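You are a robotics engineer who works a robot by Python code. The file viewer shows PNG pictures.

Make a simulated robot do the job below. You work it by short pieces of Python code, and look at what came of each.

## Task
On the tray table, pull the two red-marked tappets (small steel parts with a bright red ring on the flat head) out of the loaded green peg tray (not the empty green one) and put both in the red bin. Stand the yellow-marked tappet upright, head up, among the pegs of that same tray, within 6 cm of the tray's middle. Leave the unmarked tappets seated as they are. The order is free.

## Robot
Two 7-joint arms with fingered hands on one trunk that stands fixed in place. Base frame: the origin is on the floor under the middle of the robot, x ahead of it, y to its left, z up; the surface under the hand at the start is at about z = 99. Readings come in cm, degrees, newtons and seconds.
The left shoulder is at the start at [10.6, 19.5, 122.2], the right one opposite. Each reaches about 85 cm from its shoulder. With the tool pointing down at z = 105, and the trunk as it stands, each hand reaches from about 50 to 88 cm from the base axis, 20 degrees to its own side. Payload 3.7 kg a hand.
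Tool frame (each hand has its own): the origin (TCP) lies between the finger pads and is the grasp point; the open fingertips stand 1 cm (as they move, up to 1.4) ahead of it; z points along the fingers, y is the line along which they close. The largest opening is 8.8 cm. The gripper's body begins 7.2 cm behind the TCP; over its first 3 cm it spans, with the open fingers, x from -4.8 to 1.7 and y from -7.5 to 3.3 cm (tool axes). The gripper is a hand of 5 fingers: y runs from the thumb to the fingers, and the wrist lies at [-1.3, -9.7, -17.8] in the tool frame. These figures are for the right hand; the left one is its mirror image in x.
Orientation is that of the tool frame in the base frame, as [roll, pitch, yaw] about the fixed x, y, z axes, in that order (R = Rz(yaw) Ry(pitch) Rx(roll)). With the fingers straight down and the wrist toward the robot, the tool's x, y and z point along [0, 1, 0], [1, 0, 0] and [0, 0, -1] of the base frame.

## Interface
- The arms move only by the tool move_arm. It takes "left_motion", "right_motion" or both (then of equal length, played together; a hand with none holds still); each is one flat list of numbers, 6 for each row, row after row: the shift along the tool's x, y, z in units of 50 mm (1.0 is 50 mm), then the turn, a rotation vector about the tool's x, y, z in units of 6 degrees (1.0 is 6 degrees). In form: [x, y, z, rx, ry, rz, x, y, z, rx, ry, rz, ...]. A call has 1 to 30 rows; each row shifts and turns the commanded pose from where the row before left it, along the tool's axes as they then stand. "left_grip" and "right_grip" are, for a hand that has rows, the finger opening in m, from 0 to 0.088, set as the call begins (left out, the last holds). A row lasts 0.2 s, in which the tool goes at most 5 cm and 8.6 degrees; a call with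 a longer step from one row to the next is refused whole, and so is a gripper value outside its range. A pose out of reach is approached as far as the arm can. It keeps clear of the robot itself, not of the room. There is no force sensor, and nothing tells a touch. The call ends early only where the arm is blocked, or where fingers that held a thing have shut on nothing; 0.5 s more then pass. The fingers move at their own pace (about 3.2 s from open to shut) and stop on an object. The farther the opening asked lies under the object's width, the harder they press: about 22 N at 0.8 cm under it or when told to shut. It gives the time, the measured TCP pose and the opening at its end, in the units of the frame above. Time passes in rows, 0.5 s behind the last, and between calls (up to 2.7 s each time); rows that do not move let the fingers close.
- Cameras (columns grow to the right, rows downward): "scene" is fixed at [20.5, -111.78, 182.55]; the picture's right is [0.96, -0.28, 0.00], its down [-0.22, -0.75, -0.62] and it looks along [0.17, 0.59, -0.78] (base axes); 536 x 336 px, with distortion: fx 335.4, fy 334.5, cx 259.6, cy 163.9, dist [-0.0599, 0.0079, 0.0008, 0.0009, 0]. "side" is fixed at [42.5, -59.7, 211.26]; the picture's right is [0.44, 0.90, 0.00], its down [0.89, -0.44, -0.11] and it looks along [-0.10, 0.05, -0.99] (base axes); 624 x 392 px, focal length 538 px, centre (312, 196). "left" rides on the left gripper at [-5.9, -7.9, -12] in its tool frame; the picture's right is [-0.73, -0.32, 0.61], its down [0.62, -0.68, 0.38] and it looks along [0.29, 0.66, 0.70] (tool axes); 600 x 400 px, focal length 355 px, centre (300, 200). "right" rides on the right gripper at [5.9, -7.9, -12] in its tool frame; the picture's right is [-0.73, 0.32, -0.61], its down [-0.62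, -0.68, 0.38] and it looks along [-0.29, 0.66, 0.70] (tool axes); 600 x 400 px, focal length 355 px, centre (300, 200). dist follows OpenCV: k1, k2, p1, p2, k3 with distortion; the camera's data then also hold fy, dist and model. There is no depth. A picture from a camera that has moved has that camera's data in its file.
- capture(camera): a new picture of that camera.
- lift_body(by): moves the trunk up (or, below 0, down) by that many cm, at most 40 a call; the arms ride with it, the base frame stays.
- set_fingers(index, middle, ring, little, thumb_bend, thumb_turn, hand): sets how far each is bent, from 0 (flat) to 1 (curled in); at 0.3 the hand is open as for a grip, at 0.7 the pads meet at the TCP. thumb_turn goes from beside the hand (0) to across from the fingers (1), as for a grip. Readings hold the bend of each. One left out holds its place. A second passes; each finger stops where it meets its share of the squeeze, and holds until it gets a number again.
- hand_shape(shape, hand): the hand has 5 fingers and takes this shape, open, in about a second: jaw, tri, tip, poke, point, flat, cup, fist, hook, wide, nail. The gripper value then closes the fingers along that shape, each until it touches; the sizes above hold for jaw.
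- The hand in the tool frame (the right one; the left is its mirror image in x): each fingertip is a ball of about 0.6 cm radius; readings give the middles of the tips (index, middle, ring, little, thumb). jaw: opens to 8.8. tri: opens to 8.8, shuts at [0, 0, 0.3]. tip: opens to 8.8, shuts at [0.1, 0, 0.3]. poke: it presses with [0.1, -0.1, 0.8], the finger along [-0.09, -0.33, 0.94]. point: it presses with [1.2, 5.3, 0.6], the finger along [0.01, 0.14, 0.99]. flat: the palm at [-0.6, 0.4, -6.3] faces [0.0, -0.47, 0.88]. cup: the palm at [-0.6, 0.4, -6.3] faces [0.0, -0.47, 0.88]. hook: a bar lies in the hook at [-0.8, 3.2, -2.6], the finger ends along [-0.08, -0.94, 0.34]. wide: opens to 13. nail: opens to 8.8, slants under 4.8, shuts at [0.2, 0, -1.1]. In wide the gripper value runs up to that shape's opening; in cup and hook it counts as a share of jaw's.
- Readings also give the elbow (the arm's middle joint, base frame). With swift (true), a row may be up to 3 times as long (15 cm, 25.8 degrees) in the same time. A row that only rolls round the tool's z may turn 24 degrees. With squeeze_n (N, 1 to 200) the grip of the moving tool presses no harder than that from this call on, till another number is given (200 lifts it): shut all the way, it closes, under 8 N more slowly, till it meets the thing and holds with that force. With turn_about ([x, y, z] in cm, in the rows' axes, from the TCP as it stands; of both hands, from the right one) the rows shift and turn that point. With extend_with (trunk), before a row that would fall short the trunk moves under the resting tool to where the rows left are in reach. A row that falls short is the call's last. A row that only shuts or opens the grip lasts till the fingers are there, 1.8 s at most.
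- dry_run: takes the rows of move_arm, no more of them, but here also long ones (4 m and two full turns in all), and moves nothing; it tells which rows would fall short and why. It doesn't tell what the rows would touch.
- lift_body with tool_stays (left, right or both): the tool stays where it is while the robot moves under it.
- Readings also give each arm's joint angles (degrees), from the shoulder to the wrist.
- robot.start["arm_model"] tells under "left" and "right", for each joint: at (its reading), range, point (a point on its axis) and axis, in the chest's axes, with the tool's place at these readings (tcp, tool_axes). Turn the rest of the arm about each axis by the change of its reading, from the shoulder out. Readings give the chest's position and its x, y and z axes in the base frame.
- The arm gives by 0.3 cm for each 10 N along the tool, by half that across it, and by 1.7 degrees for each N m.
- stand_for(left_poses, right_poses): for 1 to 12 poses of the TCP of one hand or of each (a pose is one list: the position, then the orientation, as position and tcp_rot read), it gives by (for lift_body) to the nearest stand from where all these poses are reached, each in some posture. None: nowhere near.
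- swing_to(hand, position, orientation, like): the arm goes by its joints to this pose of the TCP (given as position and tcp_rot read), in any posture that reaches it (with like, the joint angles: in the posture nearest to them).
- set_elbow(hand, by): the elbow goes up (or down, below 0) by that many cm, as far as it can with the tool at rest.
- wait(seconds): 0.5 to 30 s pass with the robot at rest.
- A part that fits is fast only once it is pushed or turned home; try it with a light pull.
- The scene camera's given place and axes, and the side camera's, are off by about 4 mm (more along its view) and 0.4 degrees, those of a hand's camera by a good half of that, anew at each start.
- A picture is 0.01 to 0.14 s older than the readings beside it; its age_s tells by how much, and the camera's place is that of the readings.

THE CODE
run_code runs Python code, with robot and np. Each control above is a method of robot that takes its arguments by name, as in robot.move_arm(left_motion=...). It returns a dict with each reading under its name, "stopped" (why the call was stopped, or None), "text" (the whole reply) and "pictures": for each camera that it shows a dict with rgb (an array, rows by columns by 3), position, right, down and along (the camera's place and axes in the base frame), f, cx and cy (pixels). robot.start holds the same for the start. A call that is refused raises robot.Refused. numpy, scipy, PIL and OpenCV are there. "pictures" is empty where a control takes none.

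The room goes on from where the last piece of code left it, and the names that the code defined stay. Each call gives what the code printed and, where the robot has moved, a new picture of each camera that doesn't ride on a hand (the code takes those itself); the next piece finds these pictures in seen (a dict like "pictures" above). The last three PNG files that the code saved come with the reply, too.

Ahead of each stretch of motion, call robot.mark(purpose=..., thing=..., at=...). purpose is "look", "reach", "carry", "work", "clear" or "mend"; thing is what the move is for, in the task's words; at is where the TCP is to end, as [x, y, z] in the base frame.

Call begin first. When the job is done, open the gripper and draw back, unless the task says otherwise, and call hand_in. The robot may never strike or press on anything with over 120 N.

Request:
begin()

```text
The code runs in /workdir/runs/start0.
t: 0.0
left_position: [49.32, -6.91, 132.22]
left_tcp_rot: [180.0, 0.0, 90.0]
left_finger_gap: 8.74
left_shape: jaw
left_bend: [0.3, 0.3, 0.3, 0.3, 0.3, 0.97]
left_fingertips: [[-0.47, 4.95, 0.24], [0.92, 5.02, 0.26], [2.36, 4.99, -0.01], [3.62, 4.86, -1.61], [-0.01, -5.02, 0.0]]
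left_joint angles: [131.9, 12.0, -74.9, 95.9, -94.5, 104.4, -97.4]
left_elbow: [38.64, 23.47, 139.76]
right_position: [33.34, -36.92, 130.95]
right_tcp_rot: [179.9, 0.0, 90.1]
right_finger_gap: 8.79
right_shape: jaw
right_bend: [0.3, 0.3, 0.3, 0.3, 0.3, 0.97]
right_fingertips: [[0.51, 4.9, 0.18], [-0.89, 4.97, 0.3], [-2.3, 5.0, 0.0], [-3.57, 4.81, -1.55], [-0.03, -5.04, 0.15]]
right_joint angles: [93.6, 92.4, -20.3, 124.8, -73.4, 109.7, -143.7]
right_elbow: [10.72, -52.69, 124.85]
trunk travel left (down, up): [-24.1, 17.5]
chest position: [8.71, 0.02, 122.59]
chest axes: [[0.982, 0.0002, -0.1891], [-0.0002, 1.0, 0.0], [0.1891, 0.0, 0.982]]
at 0 s; pictures: scene, side
```

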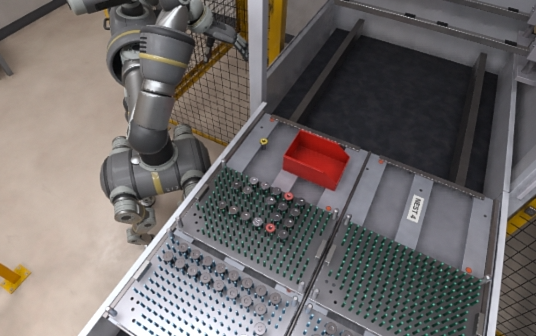

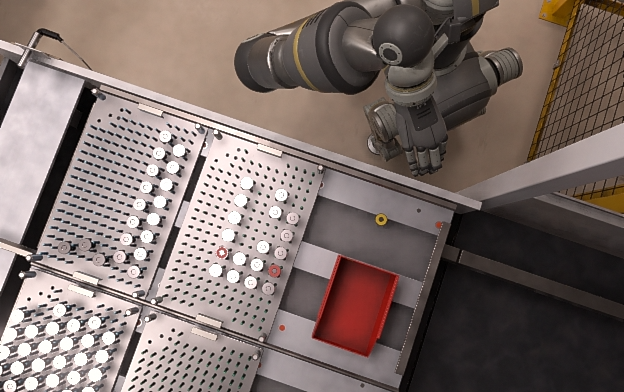

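```python
from PIL import Image
import cv2
print(robot.start.keys())
print(robot.start['arm_model'])
P={}
for c in ['scene','side','right','left']:
    r=robot.capture(camera=c)
    P[c]=r['pictures'][c]
    print(c,{k:v for k,v in P[c].items() if k!='rgb'})
def save(p,name,box=None,s=2):
    a=p['rgb'] if isinstance(p,dict) else p
    im=Image.fromarray(np.asarray(a).astype(np.uint8))
    if box: im=im.crop(box)
    im=im.resize((int(im.width*s),int(im.height*s)),Image.BICUBIC)
    im.save(name)
save(P['scene'],'a.png',(160,100,380,300),5)
save(P['side'],'b.png',(150,130,460,370),4)
save(P['right'],'c.png',None,2)
```

```text
dict_keys(['stopped', 'text', 't', 'left_position', 'left_tcp_rot', 'left_finger_gap', 'left_shape', 'left_bend', 'left_fingertips', 'left_joint angles', 'left_elbow', 'right_position', 'right_tcp_rot', 'right_finger_gap', 'right_shape', 'right_bend', 'right_fingertips', 'right_joint angles', 'right_elbow', 'trunk travel left (down, up)', 'chest position', 'chest axes', 'pictures', 'arm_model'])
{'left': {'at': [131.92, 11.97, -74.88, 95.93, -94.54, 104.36, -97.38], 'range': [[-66.0, 170.0], [-23.0, 147.0], [-147.0, 147.0], [2.0, 144.0], [-164.0, 164.0], [-115.0, 115.0], [-172.0, 172.0]], 'point': [[2.0, 12.5, 0.0], [2.0, 19.5, 0.0], [9.27, 21.57, 6.53], [26.15, 23.57, 22.73], [27.32, 14.45, 27.33], [25.23, -5.62, 32.73], [29.31, -5.62, 29.04]], 'axis': [[0.0, -1.0, 0.0], [-0.6681, 0.0, 0.7441], [-0.7279, -0.2075, -0.6536], [0.6852, -0.2552, -0.6821], [0.1003, 0.9608, -0.2586], [0.6649, 0.1286, 0.7358], [-0.7419, -0.0001, 0.6705]], 'slides': [False, False, False, False, False, False, False], 'tcp': [38.1, -6.88, 17.1], 'tool_axes': [[-0.0002, 1.0, -0.0001], [0.982, 0.0002, 0.189], [0.189, 0.0, -0.982]]}, 'right': {'at': [93.62, 92.36, -20.27, 124.77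, -73.38, 109.67, -143.68], 'range': [[-66.0, 170.0], [-23.0, 147.0], [-147.0, 147.0], [2.0, 144.0], [-164.0, 164.0], [-115.0, 115.0], [-172.0, 172.0]], 'point': [[2.0, -12.5, 0.0], [2.0, -19.5, 0.0], [1.59, -29.48, -0.03], [1.49, -52.8, 2.79], [4.42, -49.8, 12.17], [9.82, -38.14, 28.64], [13.9, -38.13, 24.95]], 'axis': [[0.0, -1.0, 0.0], [0.0631, 0.0, -0.998], [-0.0411, -0.9992, -0.0026], [-0.9573, 0.0386, 0.2866], [0.2586, 0.5581, 0.7885], [-0.3979, 0.8053, -0.4395], [0.7419, 0.0006, -0.6705]], 'slides': [False, False, False, False, False, False, False], 'tcp': [22.7, -36.87, 13.01], 'tool_axes': [[-0.0009, 1.0, -0.0001], [0.982, 0.0009, 0.1889], [0.1889, 0.0, -0.982]]}}
scene {'position': array([  20.5 , -111.78,  182.55]), 'right': array([ 0.9593, -0.2823,  0.    ]), 'down': array([-0.2216, -0.7529, -0.6197]), 'along': array([ 0.1749,  0.5945, -0.7849]), 'f': 335.4, 'cx': 259.6, 'cy': 163.9, 'fy': 334.5, 'dist': array([-0.0599,  0.0079,  0.0008,  0.0009,  0.    ]), 'model': 'radial', 'age_s': 0.038}
side {'position': array([ 42.5 , -59.7 , 211.26]), 'right': array([0.4408, 0.8976, 0.    ]), 'down': array([ 0.8925, -0.4383, -0.1059]), 'along': array([-0.0951,  0.0467, -0.9944]), 'f': 538.5, 'cx': 312.0, 'cy': 196.0, 'age_s': 0.024}
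right {'position': array([ 25.39, -31.07, 143.03]), 'right': array([ 0.324 , -0.7249,  0.6078]), 'down': array([-0.679 , -0.6256, -0.3842]), 'along': array([ 0.6588, -0.2882, -0.6949]), 'f': 355.1, 'cx': 300.0, 'cy': 200.0, 'age_s': 0.052}
left {'position': array([ 41.38, -12.75, 144.23]), 'right': array([-0.3215, -0.7265, -0.6073]), 'down': array([-0.6823,  0.6224, -0.3833]), 'along': array([ 0.6565,  0.2911, -0.6959]), 'f': 355.1, 'cx': 300.0, 'cy': 200.0, 'age_s': 0.034}
at 0 s; pictures: a.png, b.png, c.png
```

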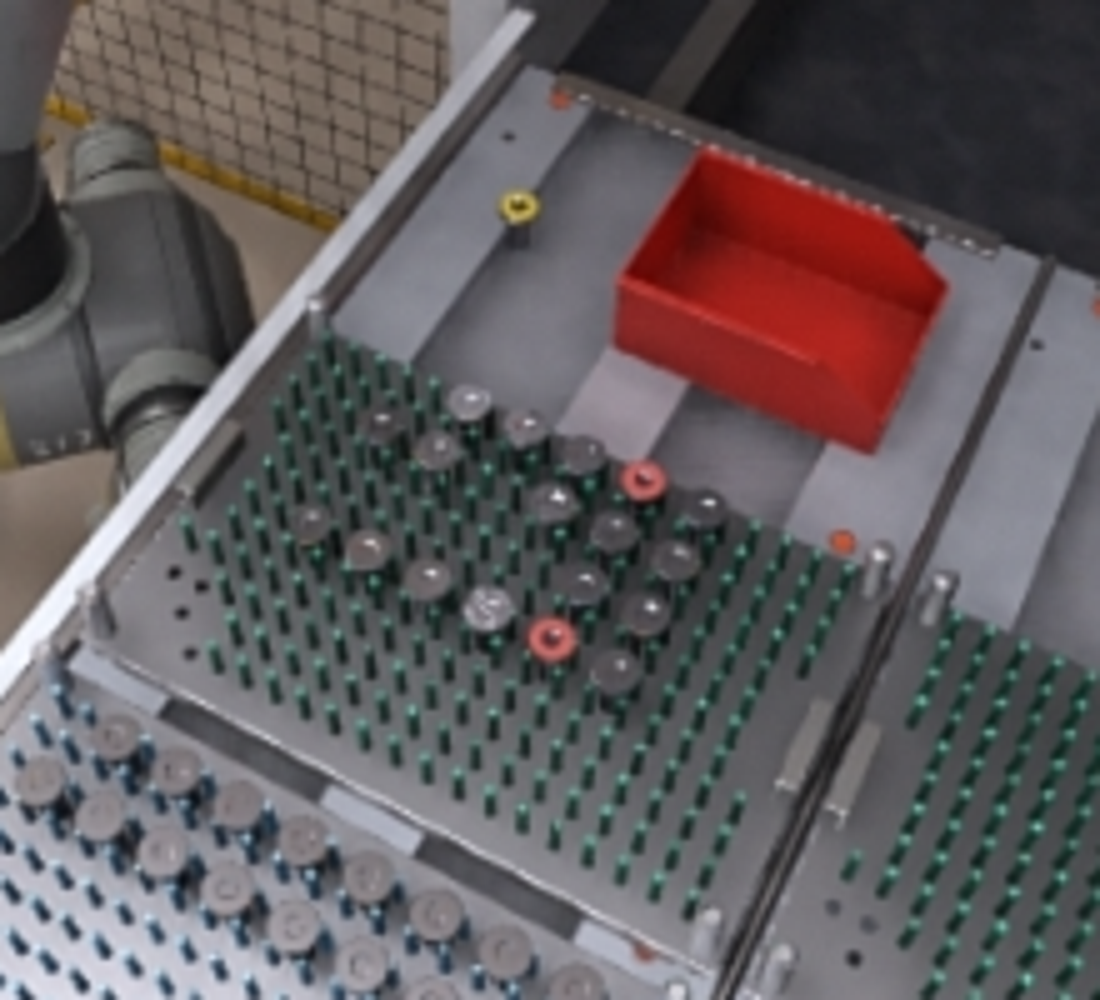

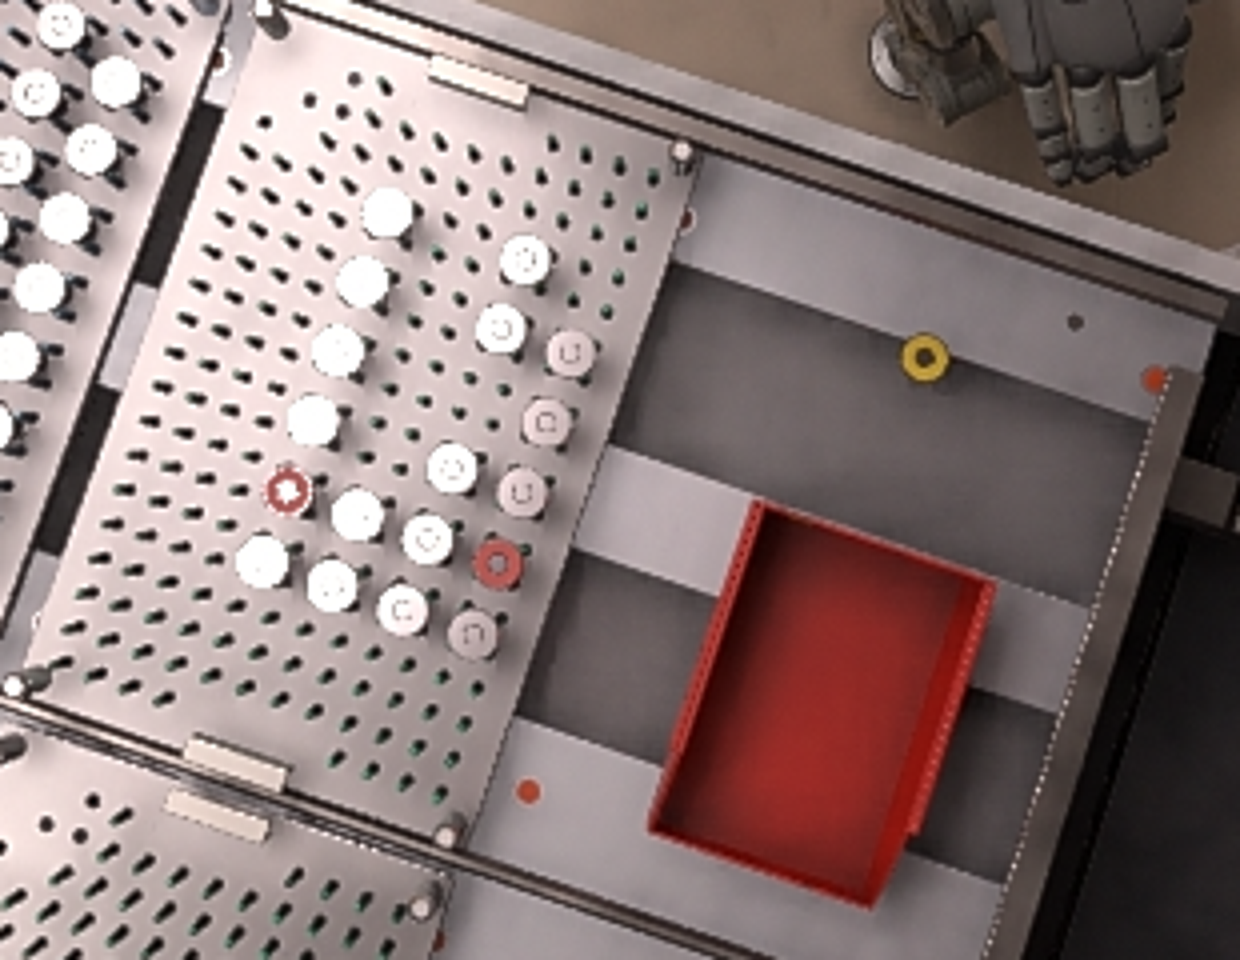

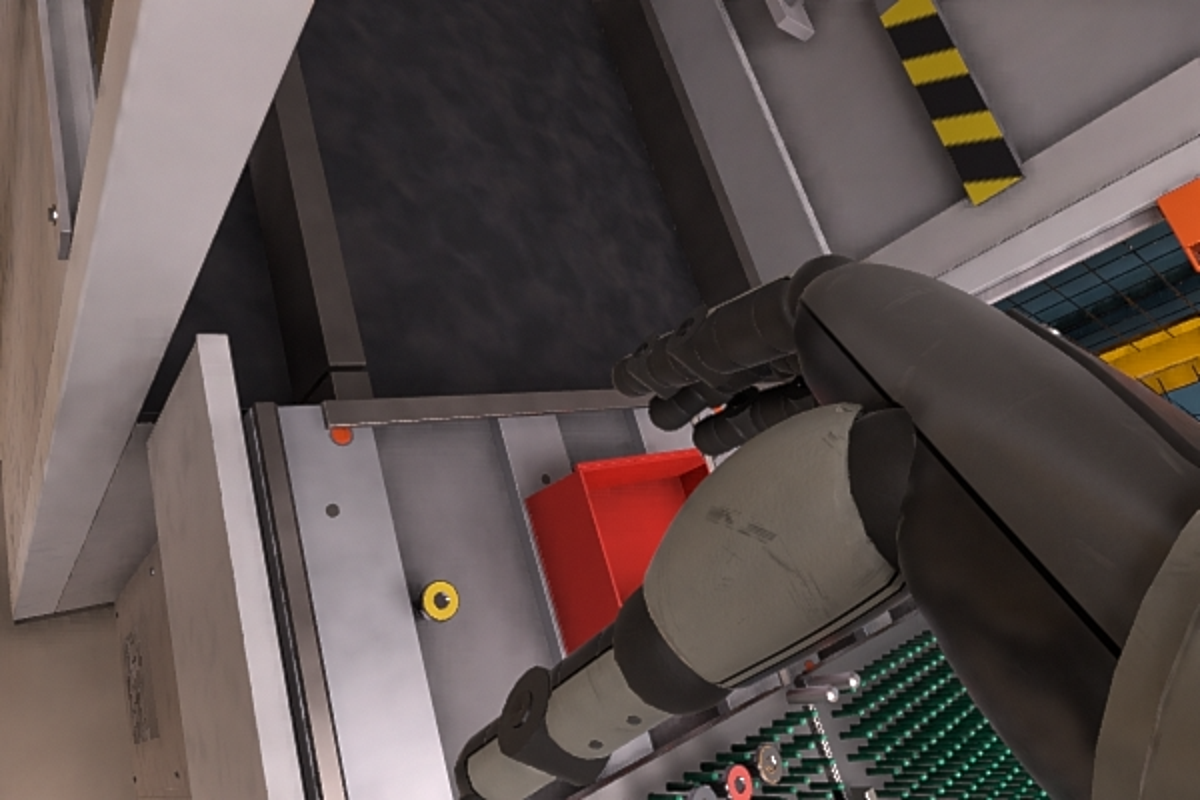

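```python
from scipy.spatial.transform import Rotation as Rot
def ray(p,u,v):
    fx=p['f'];fy=p.get('fy',fx)
    if 'dist' in p:
        K=np.array([[fx,0,p['cx']],[0,fy,p['cy']],[0,0,1]])
        x,y=cv2.undistortPoints(np.array([[[u,v]]],float),K,np.array(p['dist']))[0,0]
    else:
        x,y=(u-p['cx'])/fx,(v-p['cy'])/fy
    d=np.array(p['along'])+x*np.array(p['right'])+y*np.array(p['down'])
    return np.array(p['position'],float),d/np.linalg.norm(d)
def proj(p,X):
    X=np.atleast_2d(np.array(X,float))-p['position']
    c=np.stack([X@p['right'],X@p['down'],X@p['along']],1)
    fx=p['f'];fy=p.get('fy',fx)
    K=np.array([[fx,0,p['cx']],[0,fy,p['cy']],[0,0,1]])
    uv,_=cv2.projectPoints(c,np.zeros(3),np.zeros(3),K,np.array(p.get('dist',np.zeros(5)),float))
    return uv[:,0]
def onz(p,u,v,z):
    o,d=ray(p,u,v); return o+d*(z-o[2])/d[2]
def tri(obs):
    A=np.zeros((3,3));b=np.zeros(3);rs=[]
    for p,u,v in obs:
        o,d=ray(p,u,v);M=np.eye(3)-np.outer(d,d);A+=M;b+=M@o;rs.append((o,M))
    X=np.linalg.solve(A,b)
    return X,[round(float(np.linalg.norm(M@(X-o))),2) for o,M in rs]
sc=lambda x,y:(P['scene'],160+x/5-.5,100+y/5-.5)
sd=lambda x,y:(P['side'],150+x/4-.5,130+y/4-.5)
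rt=lambda x,y:(P['right'],x/2-.5,y/2-.5)
np.set_printoptions(precision=2,suppress=True,linewidth=150)
for n,o in dict(yel=[sc(519,207),sd(925,357)],yel3=[sc(519,207),sd(925,357),rt(440,600)],
  redA=[sc(643,480),sd(497,564)],redA3=[sc(643,480),sd(497,564),rt(738,783)],redB=[sc(551,638),sd(287,491)],
  bin1=[sc(620,280),sd(757,502)],bin2=[sc(703,148),sd(995,581)],bin3=[sc(946,286),sd(873,908)],
  post1=[sc(318,305),sd(681,151)],post2=[sc(880,553),sd(446,835)],post3=[sc(709,917),sd(14,686)],post4=[sc(90,594),sd(265,10)],
  dot=[sc(842,542),sd(528,791)],dot2=[sc(560,99),sd(1154,379),rt(342,435)],hole=[sc(508,135),sd(1075,322),rt(333,510)]).items():
    print(n,*tri(o))
save(P['left'],'c.png',None,2)
save(P['right'],'b.png',(190,270,250,330),14)
save(P['scene'],'a.png',(245,125,285,165),20)
```

```text
yel [ 41.99 -44.29 104.47] [0.41, 0.41]
yel3 [ 42.05 -43.83 103.66] [0.41, 0.58, 0.24]
redA [ 41.82 -67.53 107.54] [0.41, 0.41]
redA3 [ 42.   -67.17 106.42] [0.49, 0.63, 0.31]
redB [ 34.3  -75.07 107.58] [0.37, 0.37]
bin1 [ 44.65 -55.16 108.95] [0.37, 0.37]
bin2 [ 52.88 -46.77 109.09] [0.38, 0.38]
bin3 [ 64.36 -58.56 105.67] [0.47, 0.47]
post1 [ 27.84 -50.87 107.44] [0.35, 0.35]
post2 [ 52.16 -75.16 107.38] [0.43, 0.43]
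post3 [ 36.89 -90.47 107.82] [0.43, 0.43]
post4 [ 12.58 -66.13 107.55] [0.34, 0.34]
dot [ 52.54 -71.38 102.23] [0.41, 0.41]
dot2 [ 48.05 -33.63 101.9 ] [0.44, 0.68, 0.32]
hole [ 43.7  -35.9  101.91] [0.44, 0.67, 0.29]
at 0 s; pictures: c.png, b.png, a.png
```

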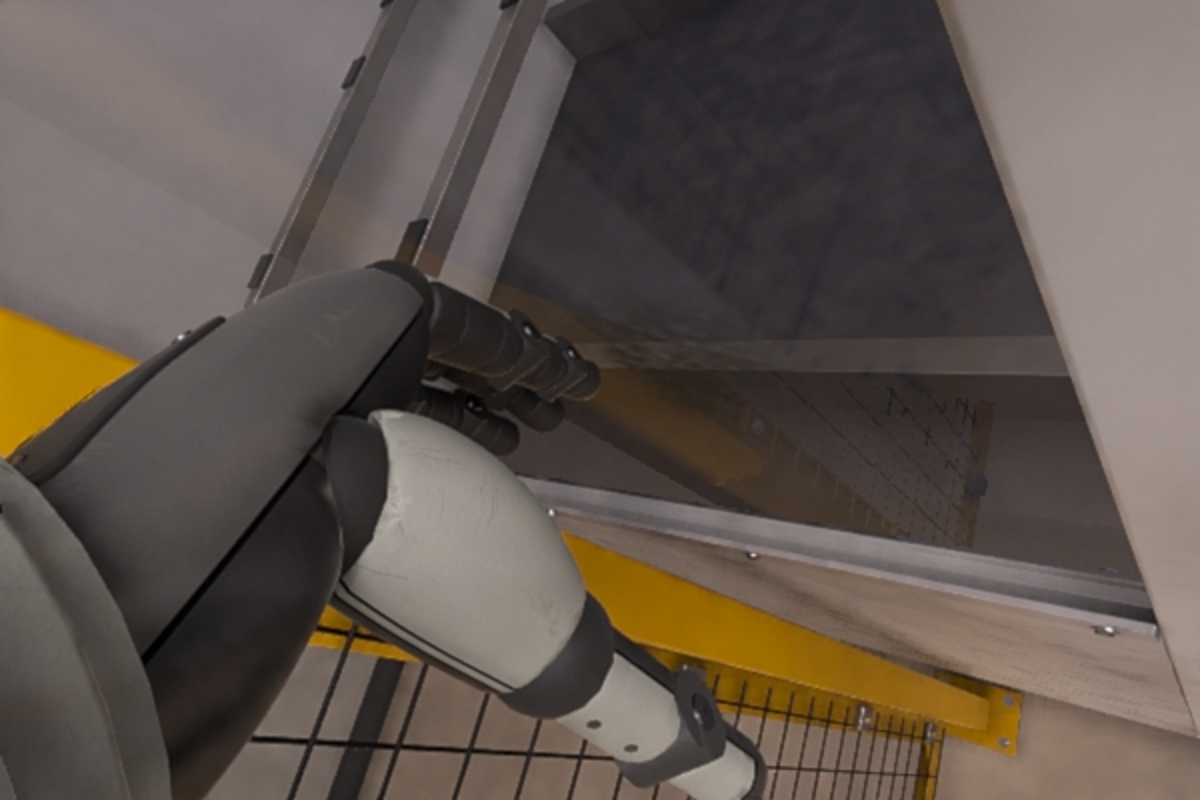

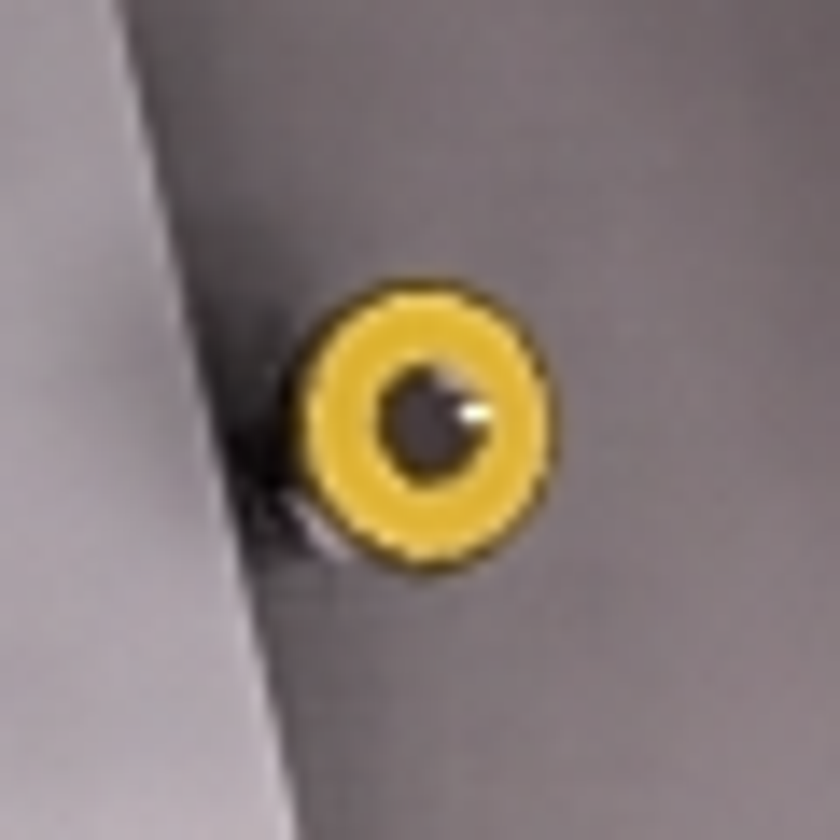

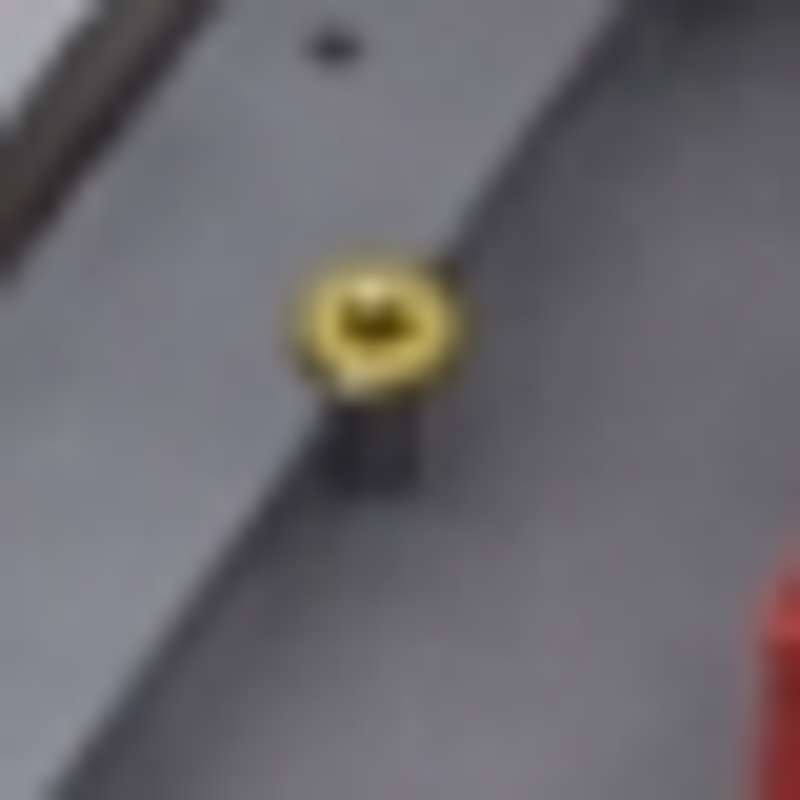

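```python
def avgcap(c,n=6):
    ps=[robot.capture(camera=c)['pictures'][c] for _ in range(n)]
    p=dict(ps[-1]);p['rgb']=np.mean([q['rgb'].astype(float) for q in ps],0).clip(0,255).astype(np.uint8)
    return p
for c in ['scene','side','right']: P[c]=avgcap(c)
U=np.array([1,-1,0])/2**.5;V=np.array([1,1,0])/2**.5
M0=np.array([32.37,-70.66,0])
def rect(p,z,c=M0,ur=(-20,20),vr=(-14,14),s=30,grid=True):
    us=np.arange(ur[0],ur[1],1/s);vs=np.arange(vr[1],vr[0],-1/s)
    uu,vv=np.meshgrid(us,vs)
    X=np.array([c[0],c[1],z])+uu[...,None]*U+vv[...,None]*V
    uv=proj(p,X.reshape(-1,3)).reshape(*uu.shape,2).astype(np.float32)
    im=cv2.remap(np.ascontiguousarray(p['rgb']),uv[...,0],uv[...,1],cv2.INTER_CUBIC)
    if grid:
        x0,y0=int(-ur[0]*s),int(vr[1]*s)
        cv2.drawMarker(im,(x0,y0),(0,0,255),cv2.MARKER_CROSS,20,1)
        cv2.circle(im,(x0,y0),6*s,(0,0,255),1)
    return im
save(rect(P['side'],103.3),'a.png',None,1)
save(rect(P['side'],107.5),'b.png',None,1)
save(rect(P['scene'],105.6),'c.png',None,1)
```

```text
at 0 s; pictures: a.png, b.png, c.png
```

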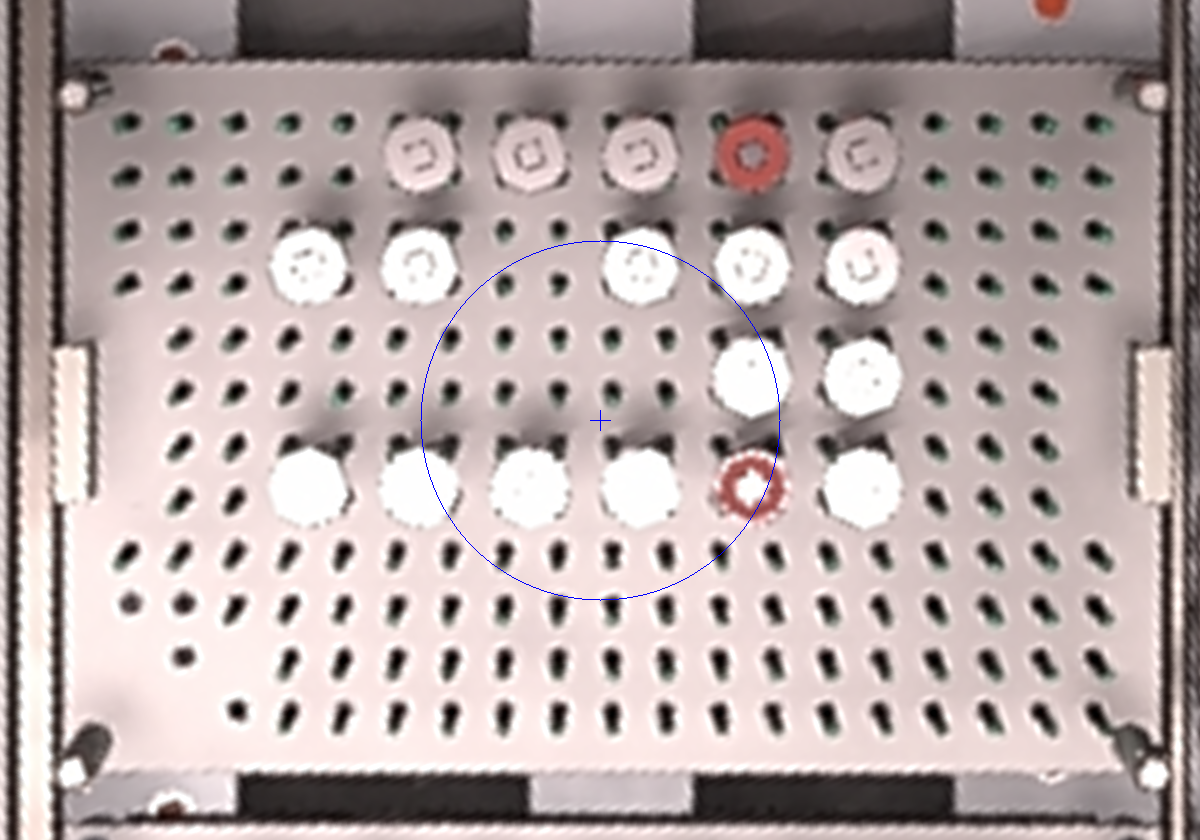

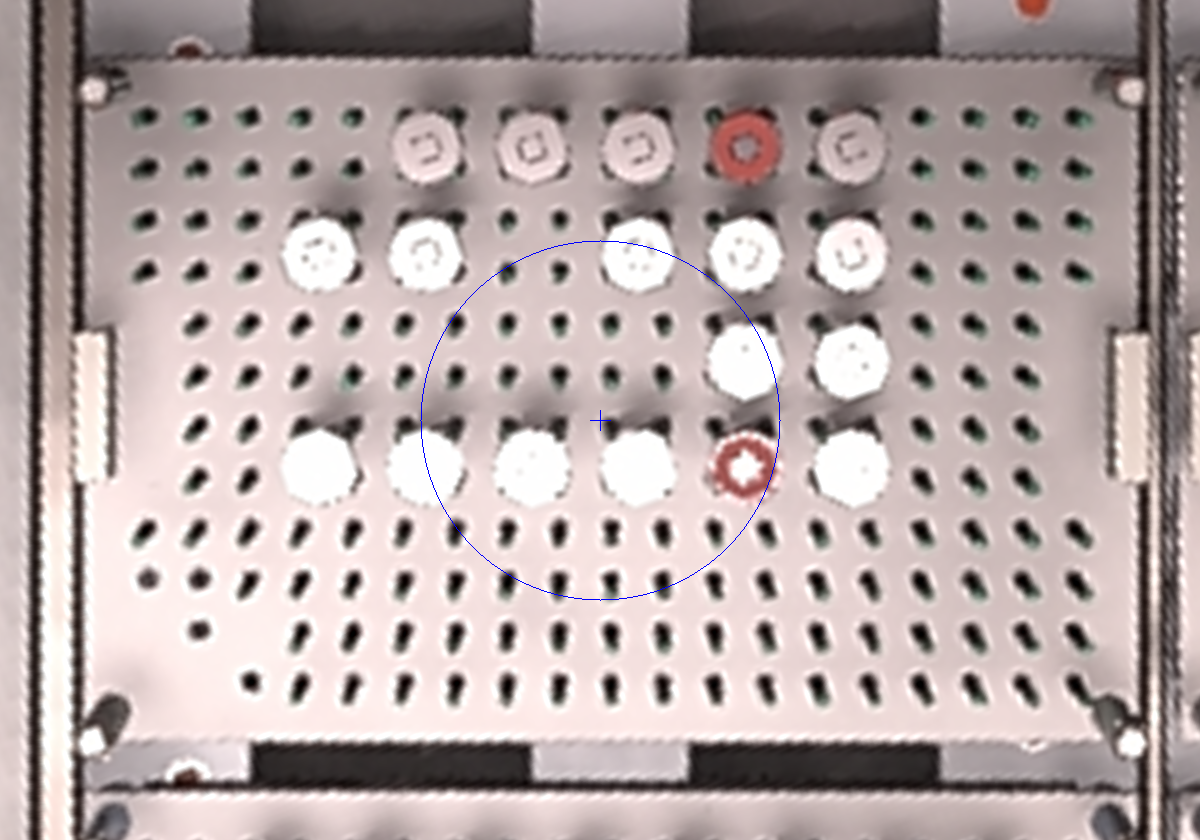

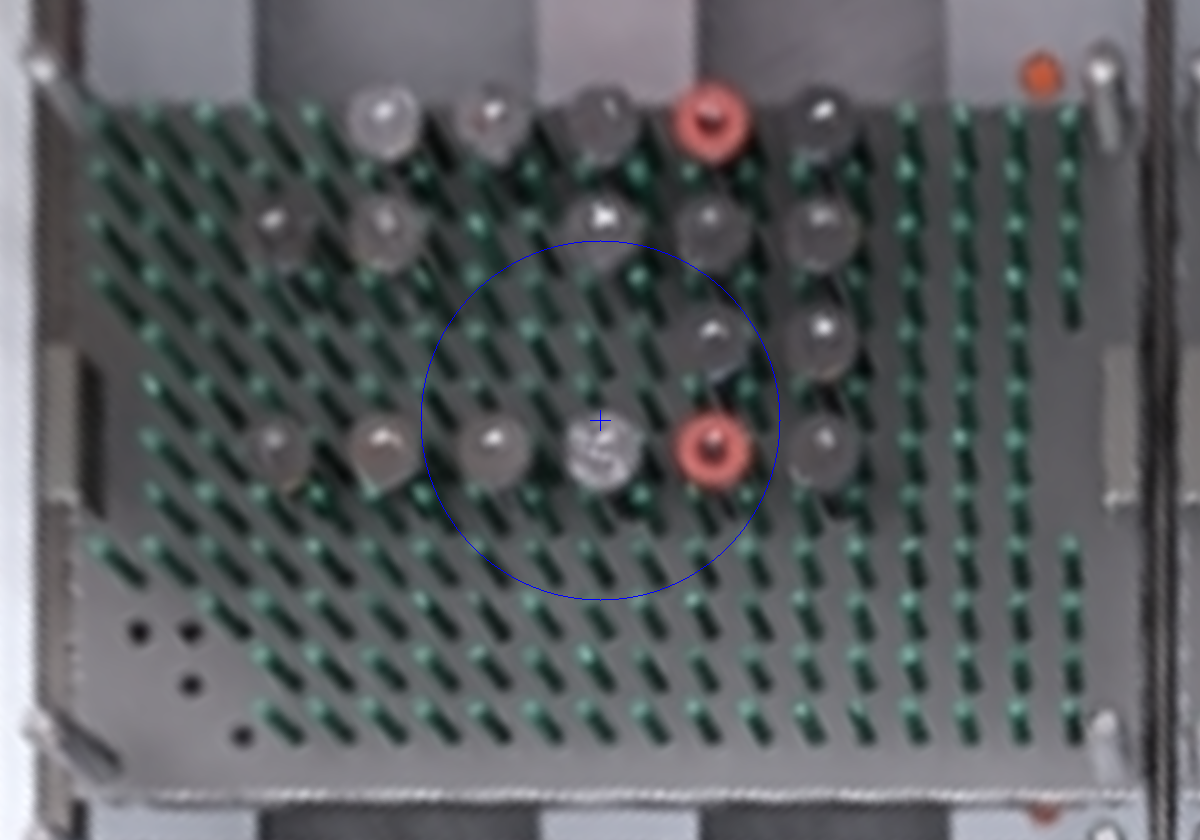

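```python
from scipy.spatial.transform import Slerp
S=dict(robot.start)
def upd(r):
    S.update({k:v for k,v in r.items() if k!='pictures'})
    print('t',r.get('t'),'stop',r['stopped'],'pos',r['right_position'],'rot',r['right_tcp_rot'],'gap',r['right_finger_gap'])
    return r
def RR(rpy): return Rot.from_euler('xyz',rpy,degrees=True)
def cur(): return np.array(S['right_position'],float),RR(S['right_tcp_rot'])
def down(yaw): return RR([180,0,yaw])
def rows_of(poses,start=None):
    p,R=start or cur();out=[]
    for q,Q in poses:
        out+=list(R.inv().apply(q-p)/5)+list((R.inv()*Q).as_rotvec(degrees=True)/6)
        p,R=q,Q
    return [float(x) for x in out]
def path(pts,Rend,step=3.5,rstep=7,round_=3,rspan=(0,1),start=None,nmin=2):
    p,R=start or cur()
    pts=[p]+[np.array(q,float) for q in pts]
    d=[pts[0]]
    for i in range(1,len(pts)-1):
        a,b,c=pts[i-1:i+2];la,lc=np.linalg.norm(b-a),np.linalg.norm(c-b)
        A=b+(a-b)/la*min(round_,la/2);C=b+(c-b)/lc*min(round_*1.5,lc/2)
        for t in np.linspace(0,1,12): d.append((1-t)**2*A+2*t*(1-t)*b+t*t*C)
    d.append(pts[-1]);d=np.array(d)
    s=np.r_[0,np.cumsum(np.linalg.norm(np.diff(d,axis=0),axis=1)+1e-9)]
    sl=Slerp([0,1],Rot.concatenate([R,Rend]))
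    for n in range(nmin,31):
        w=np.minimum(1,np.minimum(np.arange(n)+.8,n-1-np.arange(n)+.6)/2.2);f=np.cumsum(w)/w.sum()
        Q=[(np.array([np.interp(x*s[-1],s,d[:,k]) for k in range(3)]),sl(float(np.clip((x-rspan[0])/(rspan[1]-rspan[0]),0,1)))) for x in f]
        r=np.array(rows_of(Q,(p,R))).reshape(-1,6)
        if np.linalg.norm(r[:,:3],axis=1).max()*5<=step and np.linalg.norm(r[:,3:],axis=1).max()*6<=rstep: break
    return [float(x) for x in r.ravel()]
A=lambda *x:np.array(x,float)
plan=[(A(42,-44,111),down(45)),(A(42,-44,103.5),down(45)),(A(42,-44,115),down(45)),(A(33,-68.7,115),down(45)),(A(33,-68.7,106.5),down(45)),(A(33,-68.7,111),down(45)),
(A(34.3,-75,111),down(0)),(A(34.3,-75,106.5),down(0)),(A(34.3,-75,116),down(0)),(A(54,-56,116),down(45)),(A(54,-56,107),down(45)),(A(54,-56,114),down(45)),
(A(42,-67.3,112),down(0)),(A(42,-67.3,106.5),down(0)),(A(42,-67.3,112),down(0)),(A(42,-67.3,112),down(90)),(A(42,-67.3,106.5),down(90))]
print(robot.dry_run(right_motion=rows_of(plan))['text'])
print('wall corner',tri([(P['side'],481,203),rt(196,335)]),tri([(P['side'],480,209),rt(227,335)]))
for uv in [(455,196),(482,201),(462,184)]: print(onz(P['side'],*uv,107))
save(P['side'],'a.png',(330,90,624,260),4)
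```

```text
right hand would fall short: row 16, 17 (row 16: joint 7 at its end (1 is at the shoulder); short by 0.1 cm and 24.0 degrees; another posture of the arm reaches the last pose; with extend_with the robot looks for a place from which the rows are in reach)
right fingertips at the last pose, as now bent (base frame): [[46.9, -66.8, 106.3], [47.0, -68.2, 106.2], [47.0, -69.6, 106.5], [46.8, -70.9, 108.1], [37.0, -67.3, 106.5]]
wall corner (array([ 48.71, -23.24,  99.23]), [0.16, 0.16]) (array([ 49.64, -24.4 ,  99.95]), [0.0, 0.0])
[ 44.8  -29.81 107.  ]
[ 47.98 -25.55 107.  ]
[ 43.32 -27.49 107.  ]
at 0 s; pictures: scene, side, a.png
```

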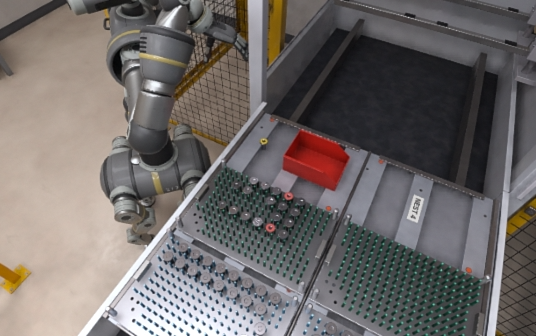

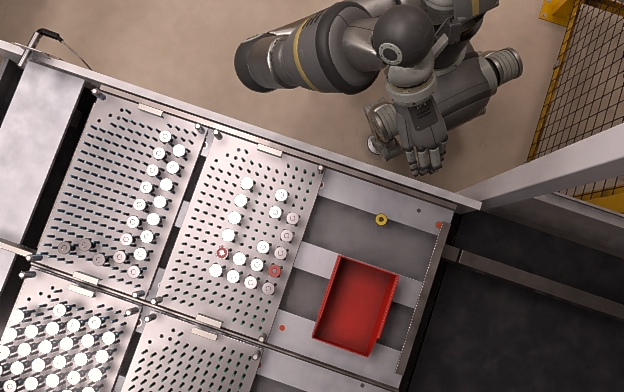

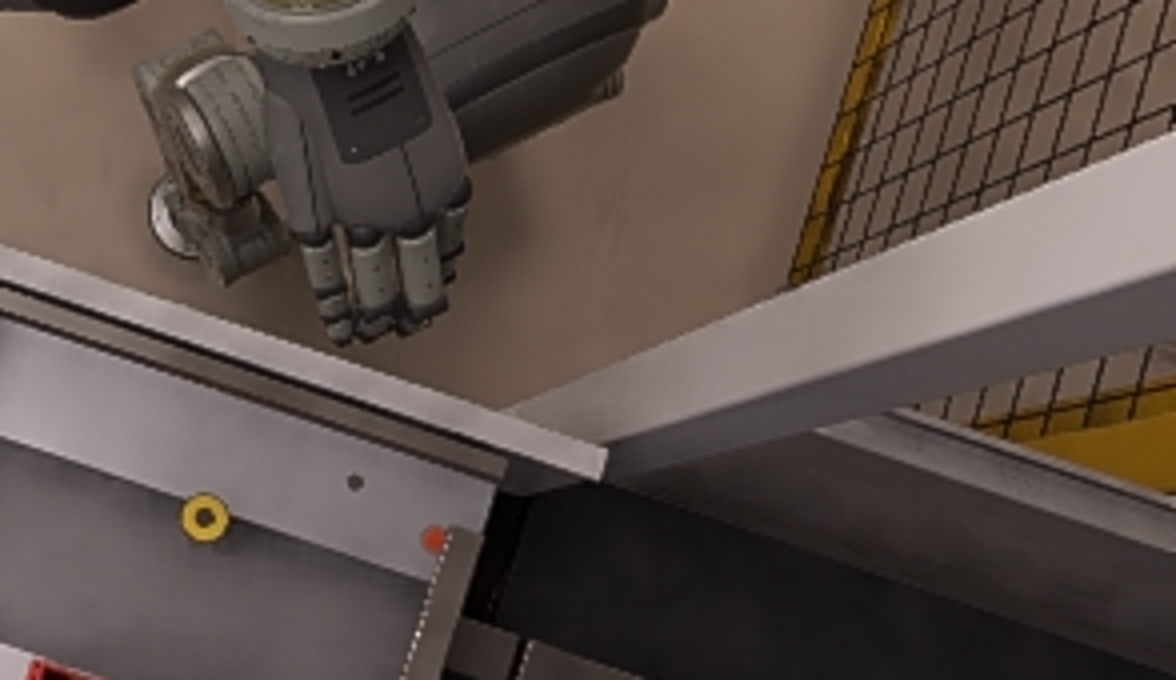

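```python
H=[]
def hcap(n=4):
    r=robot.capture(camera='right');p=avgcap('right',n)
    for k,v in r.items():
        if k!='pictures': S[k]=v
    p['tcp']=cur();p['tips']=np.array(S['right_fingertips']);H.append(p);return p
P['right']['tcp']=cur();P['right']['tips']=np.array(S['right_fingertips']);H.append(P['right'])
robot.mark(purpose='reach',thing='yellow-marked tappet',at=[42.0,-43.9,103.6])
r=upd(robot.hand_shape(shape='tip',hand='right'));print(S['right_fingertips'],S['right_bend'])
r=upd(robot.move_arm(right_motion=path([A(42,-43.9,115),A(42,-43.9,108)],down(45)),right_grip=0.042))
print(r['text'])
p=hcap();save(p,'a.png',None,2)
```

```text
t 0.9 stop None pos [33.33, -36.93, 130.96] rot [179.9, 0.0, 90.0] gap 8.8
[[-0.04, 4.96, 0.25], [-0.8, -0.36, -3.52], [-2.1, -0.64, -4.21], [-3.11, -0.72, -4.72], [-0.03, -5.04, 0.15]] [0.31, 0.9, 0.92, 0.92, 0.33, 0.97]
t 3.3 stop None pos [42.02, -43.82, 107.93] rot [-179.7, 0.1, 45.1] gap 4.15
t: 3.3
left_position: [49.3, -6.92, 132.23]
left_tcp_rot: [180.0, 0.0, 90.0]
left_finger_gap: 8.74
left_shape: jaw
left_bend: [0.3, 0.3, 0.3, 0.3, 0.3, 0.97]
left_fingertips: [[-0.47, 4.95, 0.24], [0.92, 5.02, 0.26], [2.36, 4.99, -0.01], [3.62, 4.86, -1.61], [-0.01, -5.02, 0.0]]
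left_joint angles: [131.9, 12.0, -74.9, 95.9, -94.5, 104.4, -97.4]
left_elbow: [38.64, 23.47, 139.76]
right_position: [42.02, -43.82, 107.93]
right_tcp_rot: [-179.7, 0.1, 45.1]
right_finger_gap: 4.15
right_shape: tip
right_bend: [0.51, 0.93, 0.95, 0.96, 0.5, 1.0]
right_fingertips: [[0.03, 2.55, 0.33], [-0.8, -0.24, -3.88], [-2.15, -0.68, -4.65], [-2.96, -0.73, -5.16], [0.0, -2.75, 0.19]]
right_joint angles: [72.9, 102.6, -57.6, 134.8, -118.6, 82.8, -98.8]
right_elbow: [7.33, -52.48, 126.1]
right joints allow a turn about the tool's z of: [30.0, -50.0]
trunk travel left (down, up): [-24.1, 17.5]
chest position: [8.7, 0.01, 122.6]
chest axes: [[0.982, 0.0, -0.1888], [0.0, 1.0, 0.0], [0.1888, 0.0, 0.982]]
at 3 s; pictures: scene, side, a.png
```

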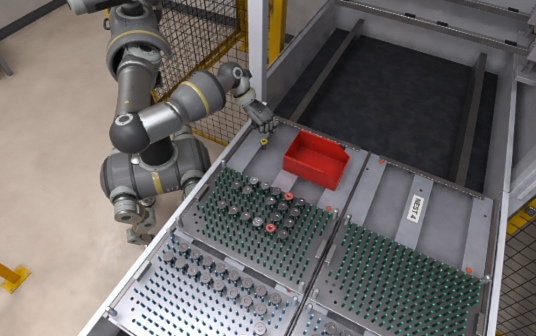

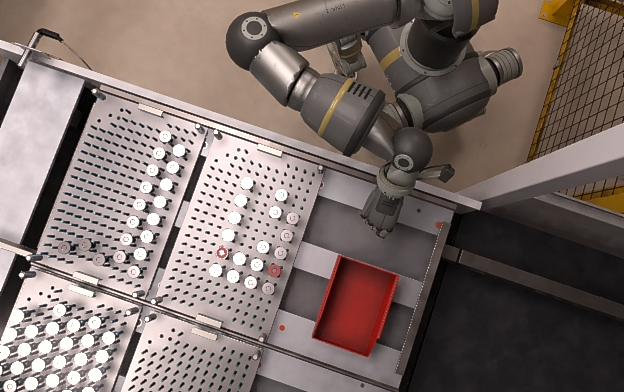

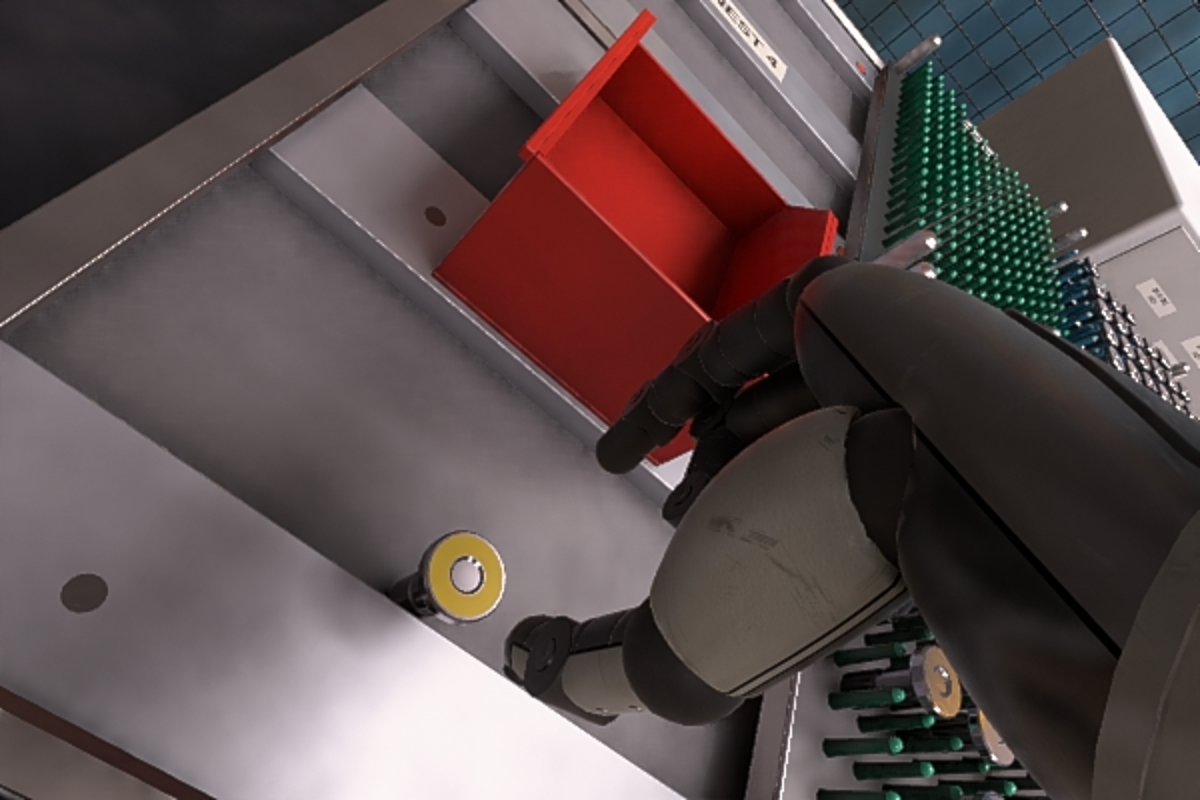

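```python
def ring(p,kind,near,rad=30):
    a=p['rgb'].astype(float);s=6
    x0,y0=int(max(near[0]-rad,0)),int(max(near[1]-rad,0))
    c=cv2.resize(a[y0:y0+2*rad,x0:x0+2*rad],None,fx=s,fy=s,interpolation=cv2.INTER_CUBIC)
    m=(c[...,0]+c[...,1])/2-c[...,2] if kind=='y' else c[...,0]-c[...,1]
    th=np.percentile(m,97)*.5
    cs,_=cv2.findContours((m>th).astype(np.uint8),cv2.RETR_EXTERNAL,cv2.CHAIN_APPROX_NONE)
    k=max(cs,key=cv2.contourArea)[:,0].astype(np.float32)
    k=(k+.5)/s-.5+[x0,y0]
    return cv2.fitEllipse(k.astype(np.float32)),k
def circ(p,k,z):
    X=np.array([onz(p,u,v,z)[:2] for u,v in k[::4]])
    s=np.linalg.lstsq(np.c_[2*X,np.ones(len(X))],(X**2).sum(1),rcond=None)[0]
    return s[:2],np.sqrt(s[2]+s[0]**2+s[1]**2)
e0,k0=ring(H[0],'y',(220,300),18);e1,k1=ring(H[1],'y',(233,288),32)
print(e0,e1)
print(tri([(H[0],*e0[0]),(H[1],*e1[0])]),tri([(H[0],*e0[0]),(H[1],*e1[0]),sc(519,207)]),tri([(H[0],*e0[0]),(H[1],*e1[0]),sc(519,207),sd(925,357)]))
for z in [103,103.5,104,104.5]: print(z,circ(H[0],k0,z),circ(H[1],k1,z))
def tipsw(p): return p['tcp'][0]+p['tcp'][1].apply(p['tips'])
print(proj(H[1],tipsw(H[1]))*2, proj(H[0],tipsw(H[0]))*2)
for p in H:
    t,R=p['tcp'];print(R.inv().apply(p['position']-t),R.inv().apply(p['right'])*100,R.inv().apply(p['down'])*100,R.inv().apply(p['along'])*100)
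save(H[1],'a.png',(180,250,280,350),10)
save(H[1],'b.png',(390,290,530,400),8)
```

```text
((220.00192260742188, 299.7978210449219), (17.1661376953125, 19.059648513793945), 173.44027709960938) ((232.4938507080078, 287.5290222167969), (35.78561019897461, 41.00282287597656), 166.5776824951172)
(array([ 42.18, -43.84, 102.96]), [0.06, 0.06]) (array([ 41.94, -43.5 , 103.69]), [0.16, 0.18, 0.13]) (array([ 42.09, -43.75, 103.46]), [0.06, 0.22, 0.46, 0.61])
103 (array([ 42.23, -43.89]), np.float64(1.119353423038433)) (array([ 42.16, -43.8 ]), np.float64(1.065699524945966))
103.5 (array([ 42.02, -43.73]), np.float64(1.1053719913247835)) (array([ 42.12, -43.52]), np.float64(1.0344656584471608))
104 (array([ 41.81, -43.57]), np.float64(1.0913905596098206)) (array([ 42.07, -43.23]), np.float64(1.0032317919478508))
104.5 (array([ 41.6 , -43.41]), np.float64(1.0774091278952869)) (array([ 42.02, -42.94]), np.float64(0.9719979254492743))
[[604.05 451.53]
 [731.24 514.31]
 [811.23 567.22]
 [865.44 589.45]
 [521.66 650.23]] [[622.31 373.83]
 [657.67 407.09]
 [701.79 434.47]
 [775.8  448.7 ]
 [469.49 775.64]]
[  5.86  -7.92 -12.09] [-72.55  32.38 -60.72] [-62.44 -68.08  38.3 ] [-28.93  65.71  69.6 ]
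[  5.86  -7.99 -12.1 ] [-72.58  32.35 -60.69] [-62.44 -68.01  38.44] [-28.84  65.79  69.57]
at 3 s; pictures: a.png, b.png
```

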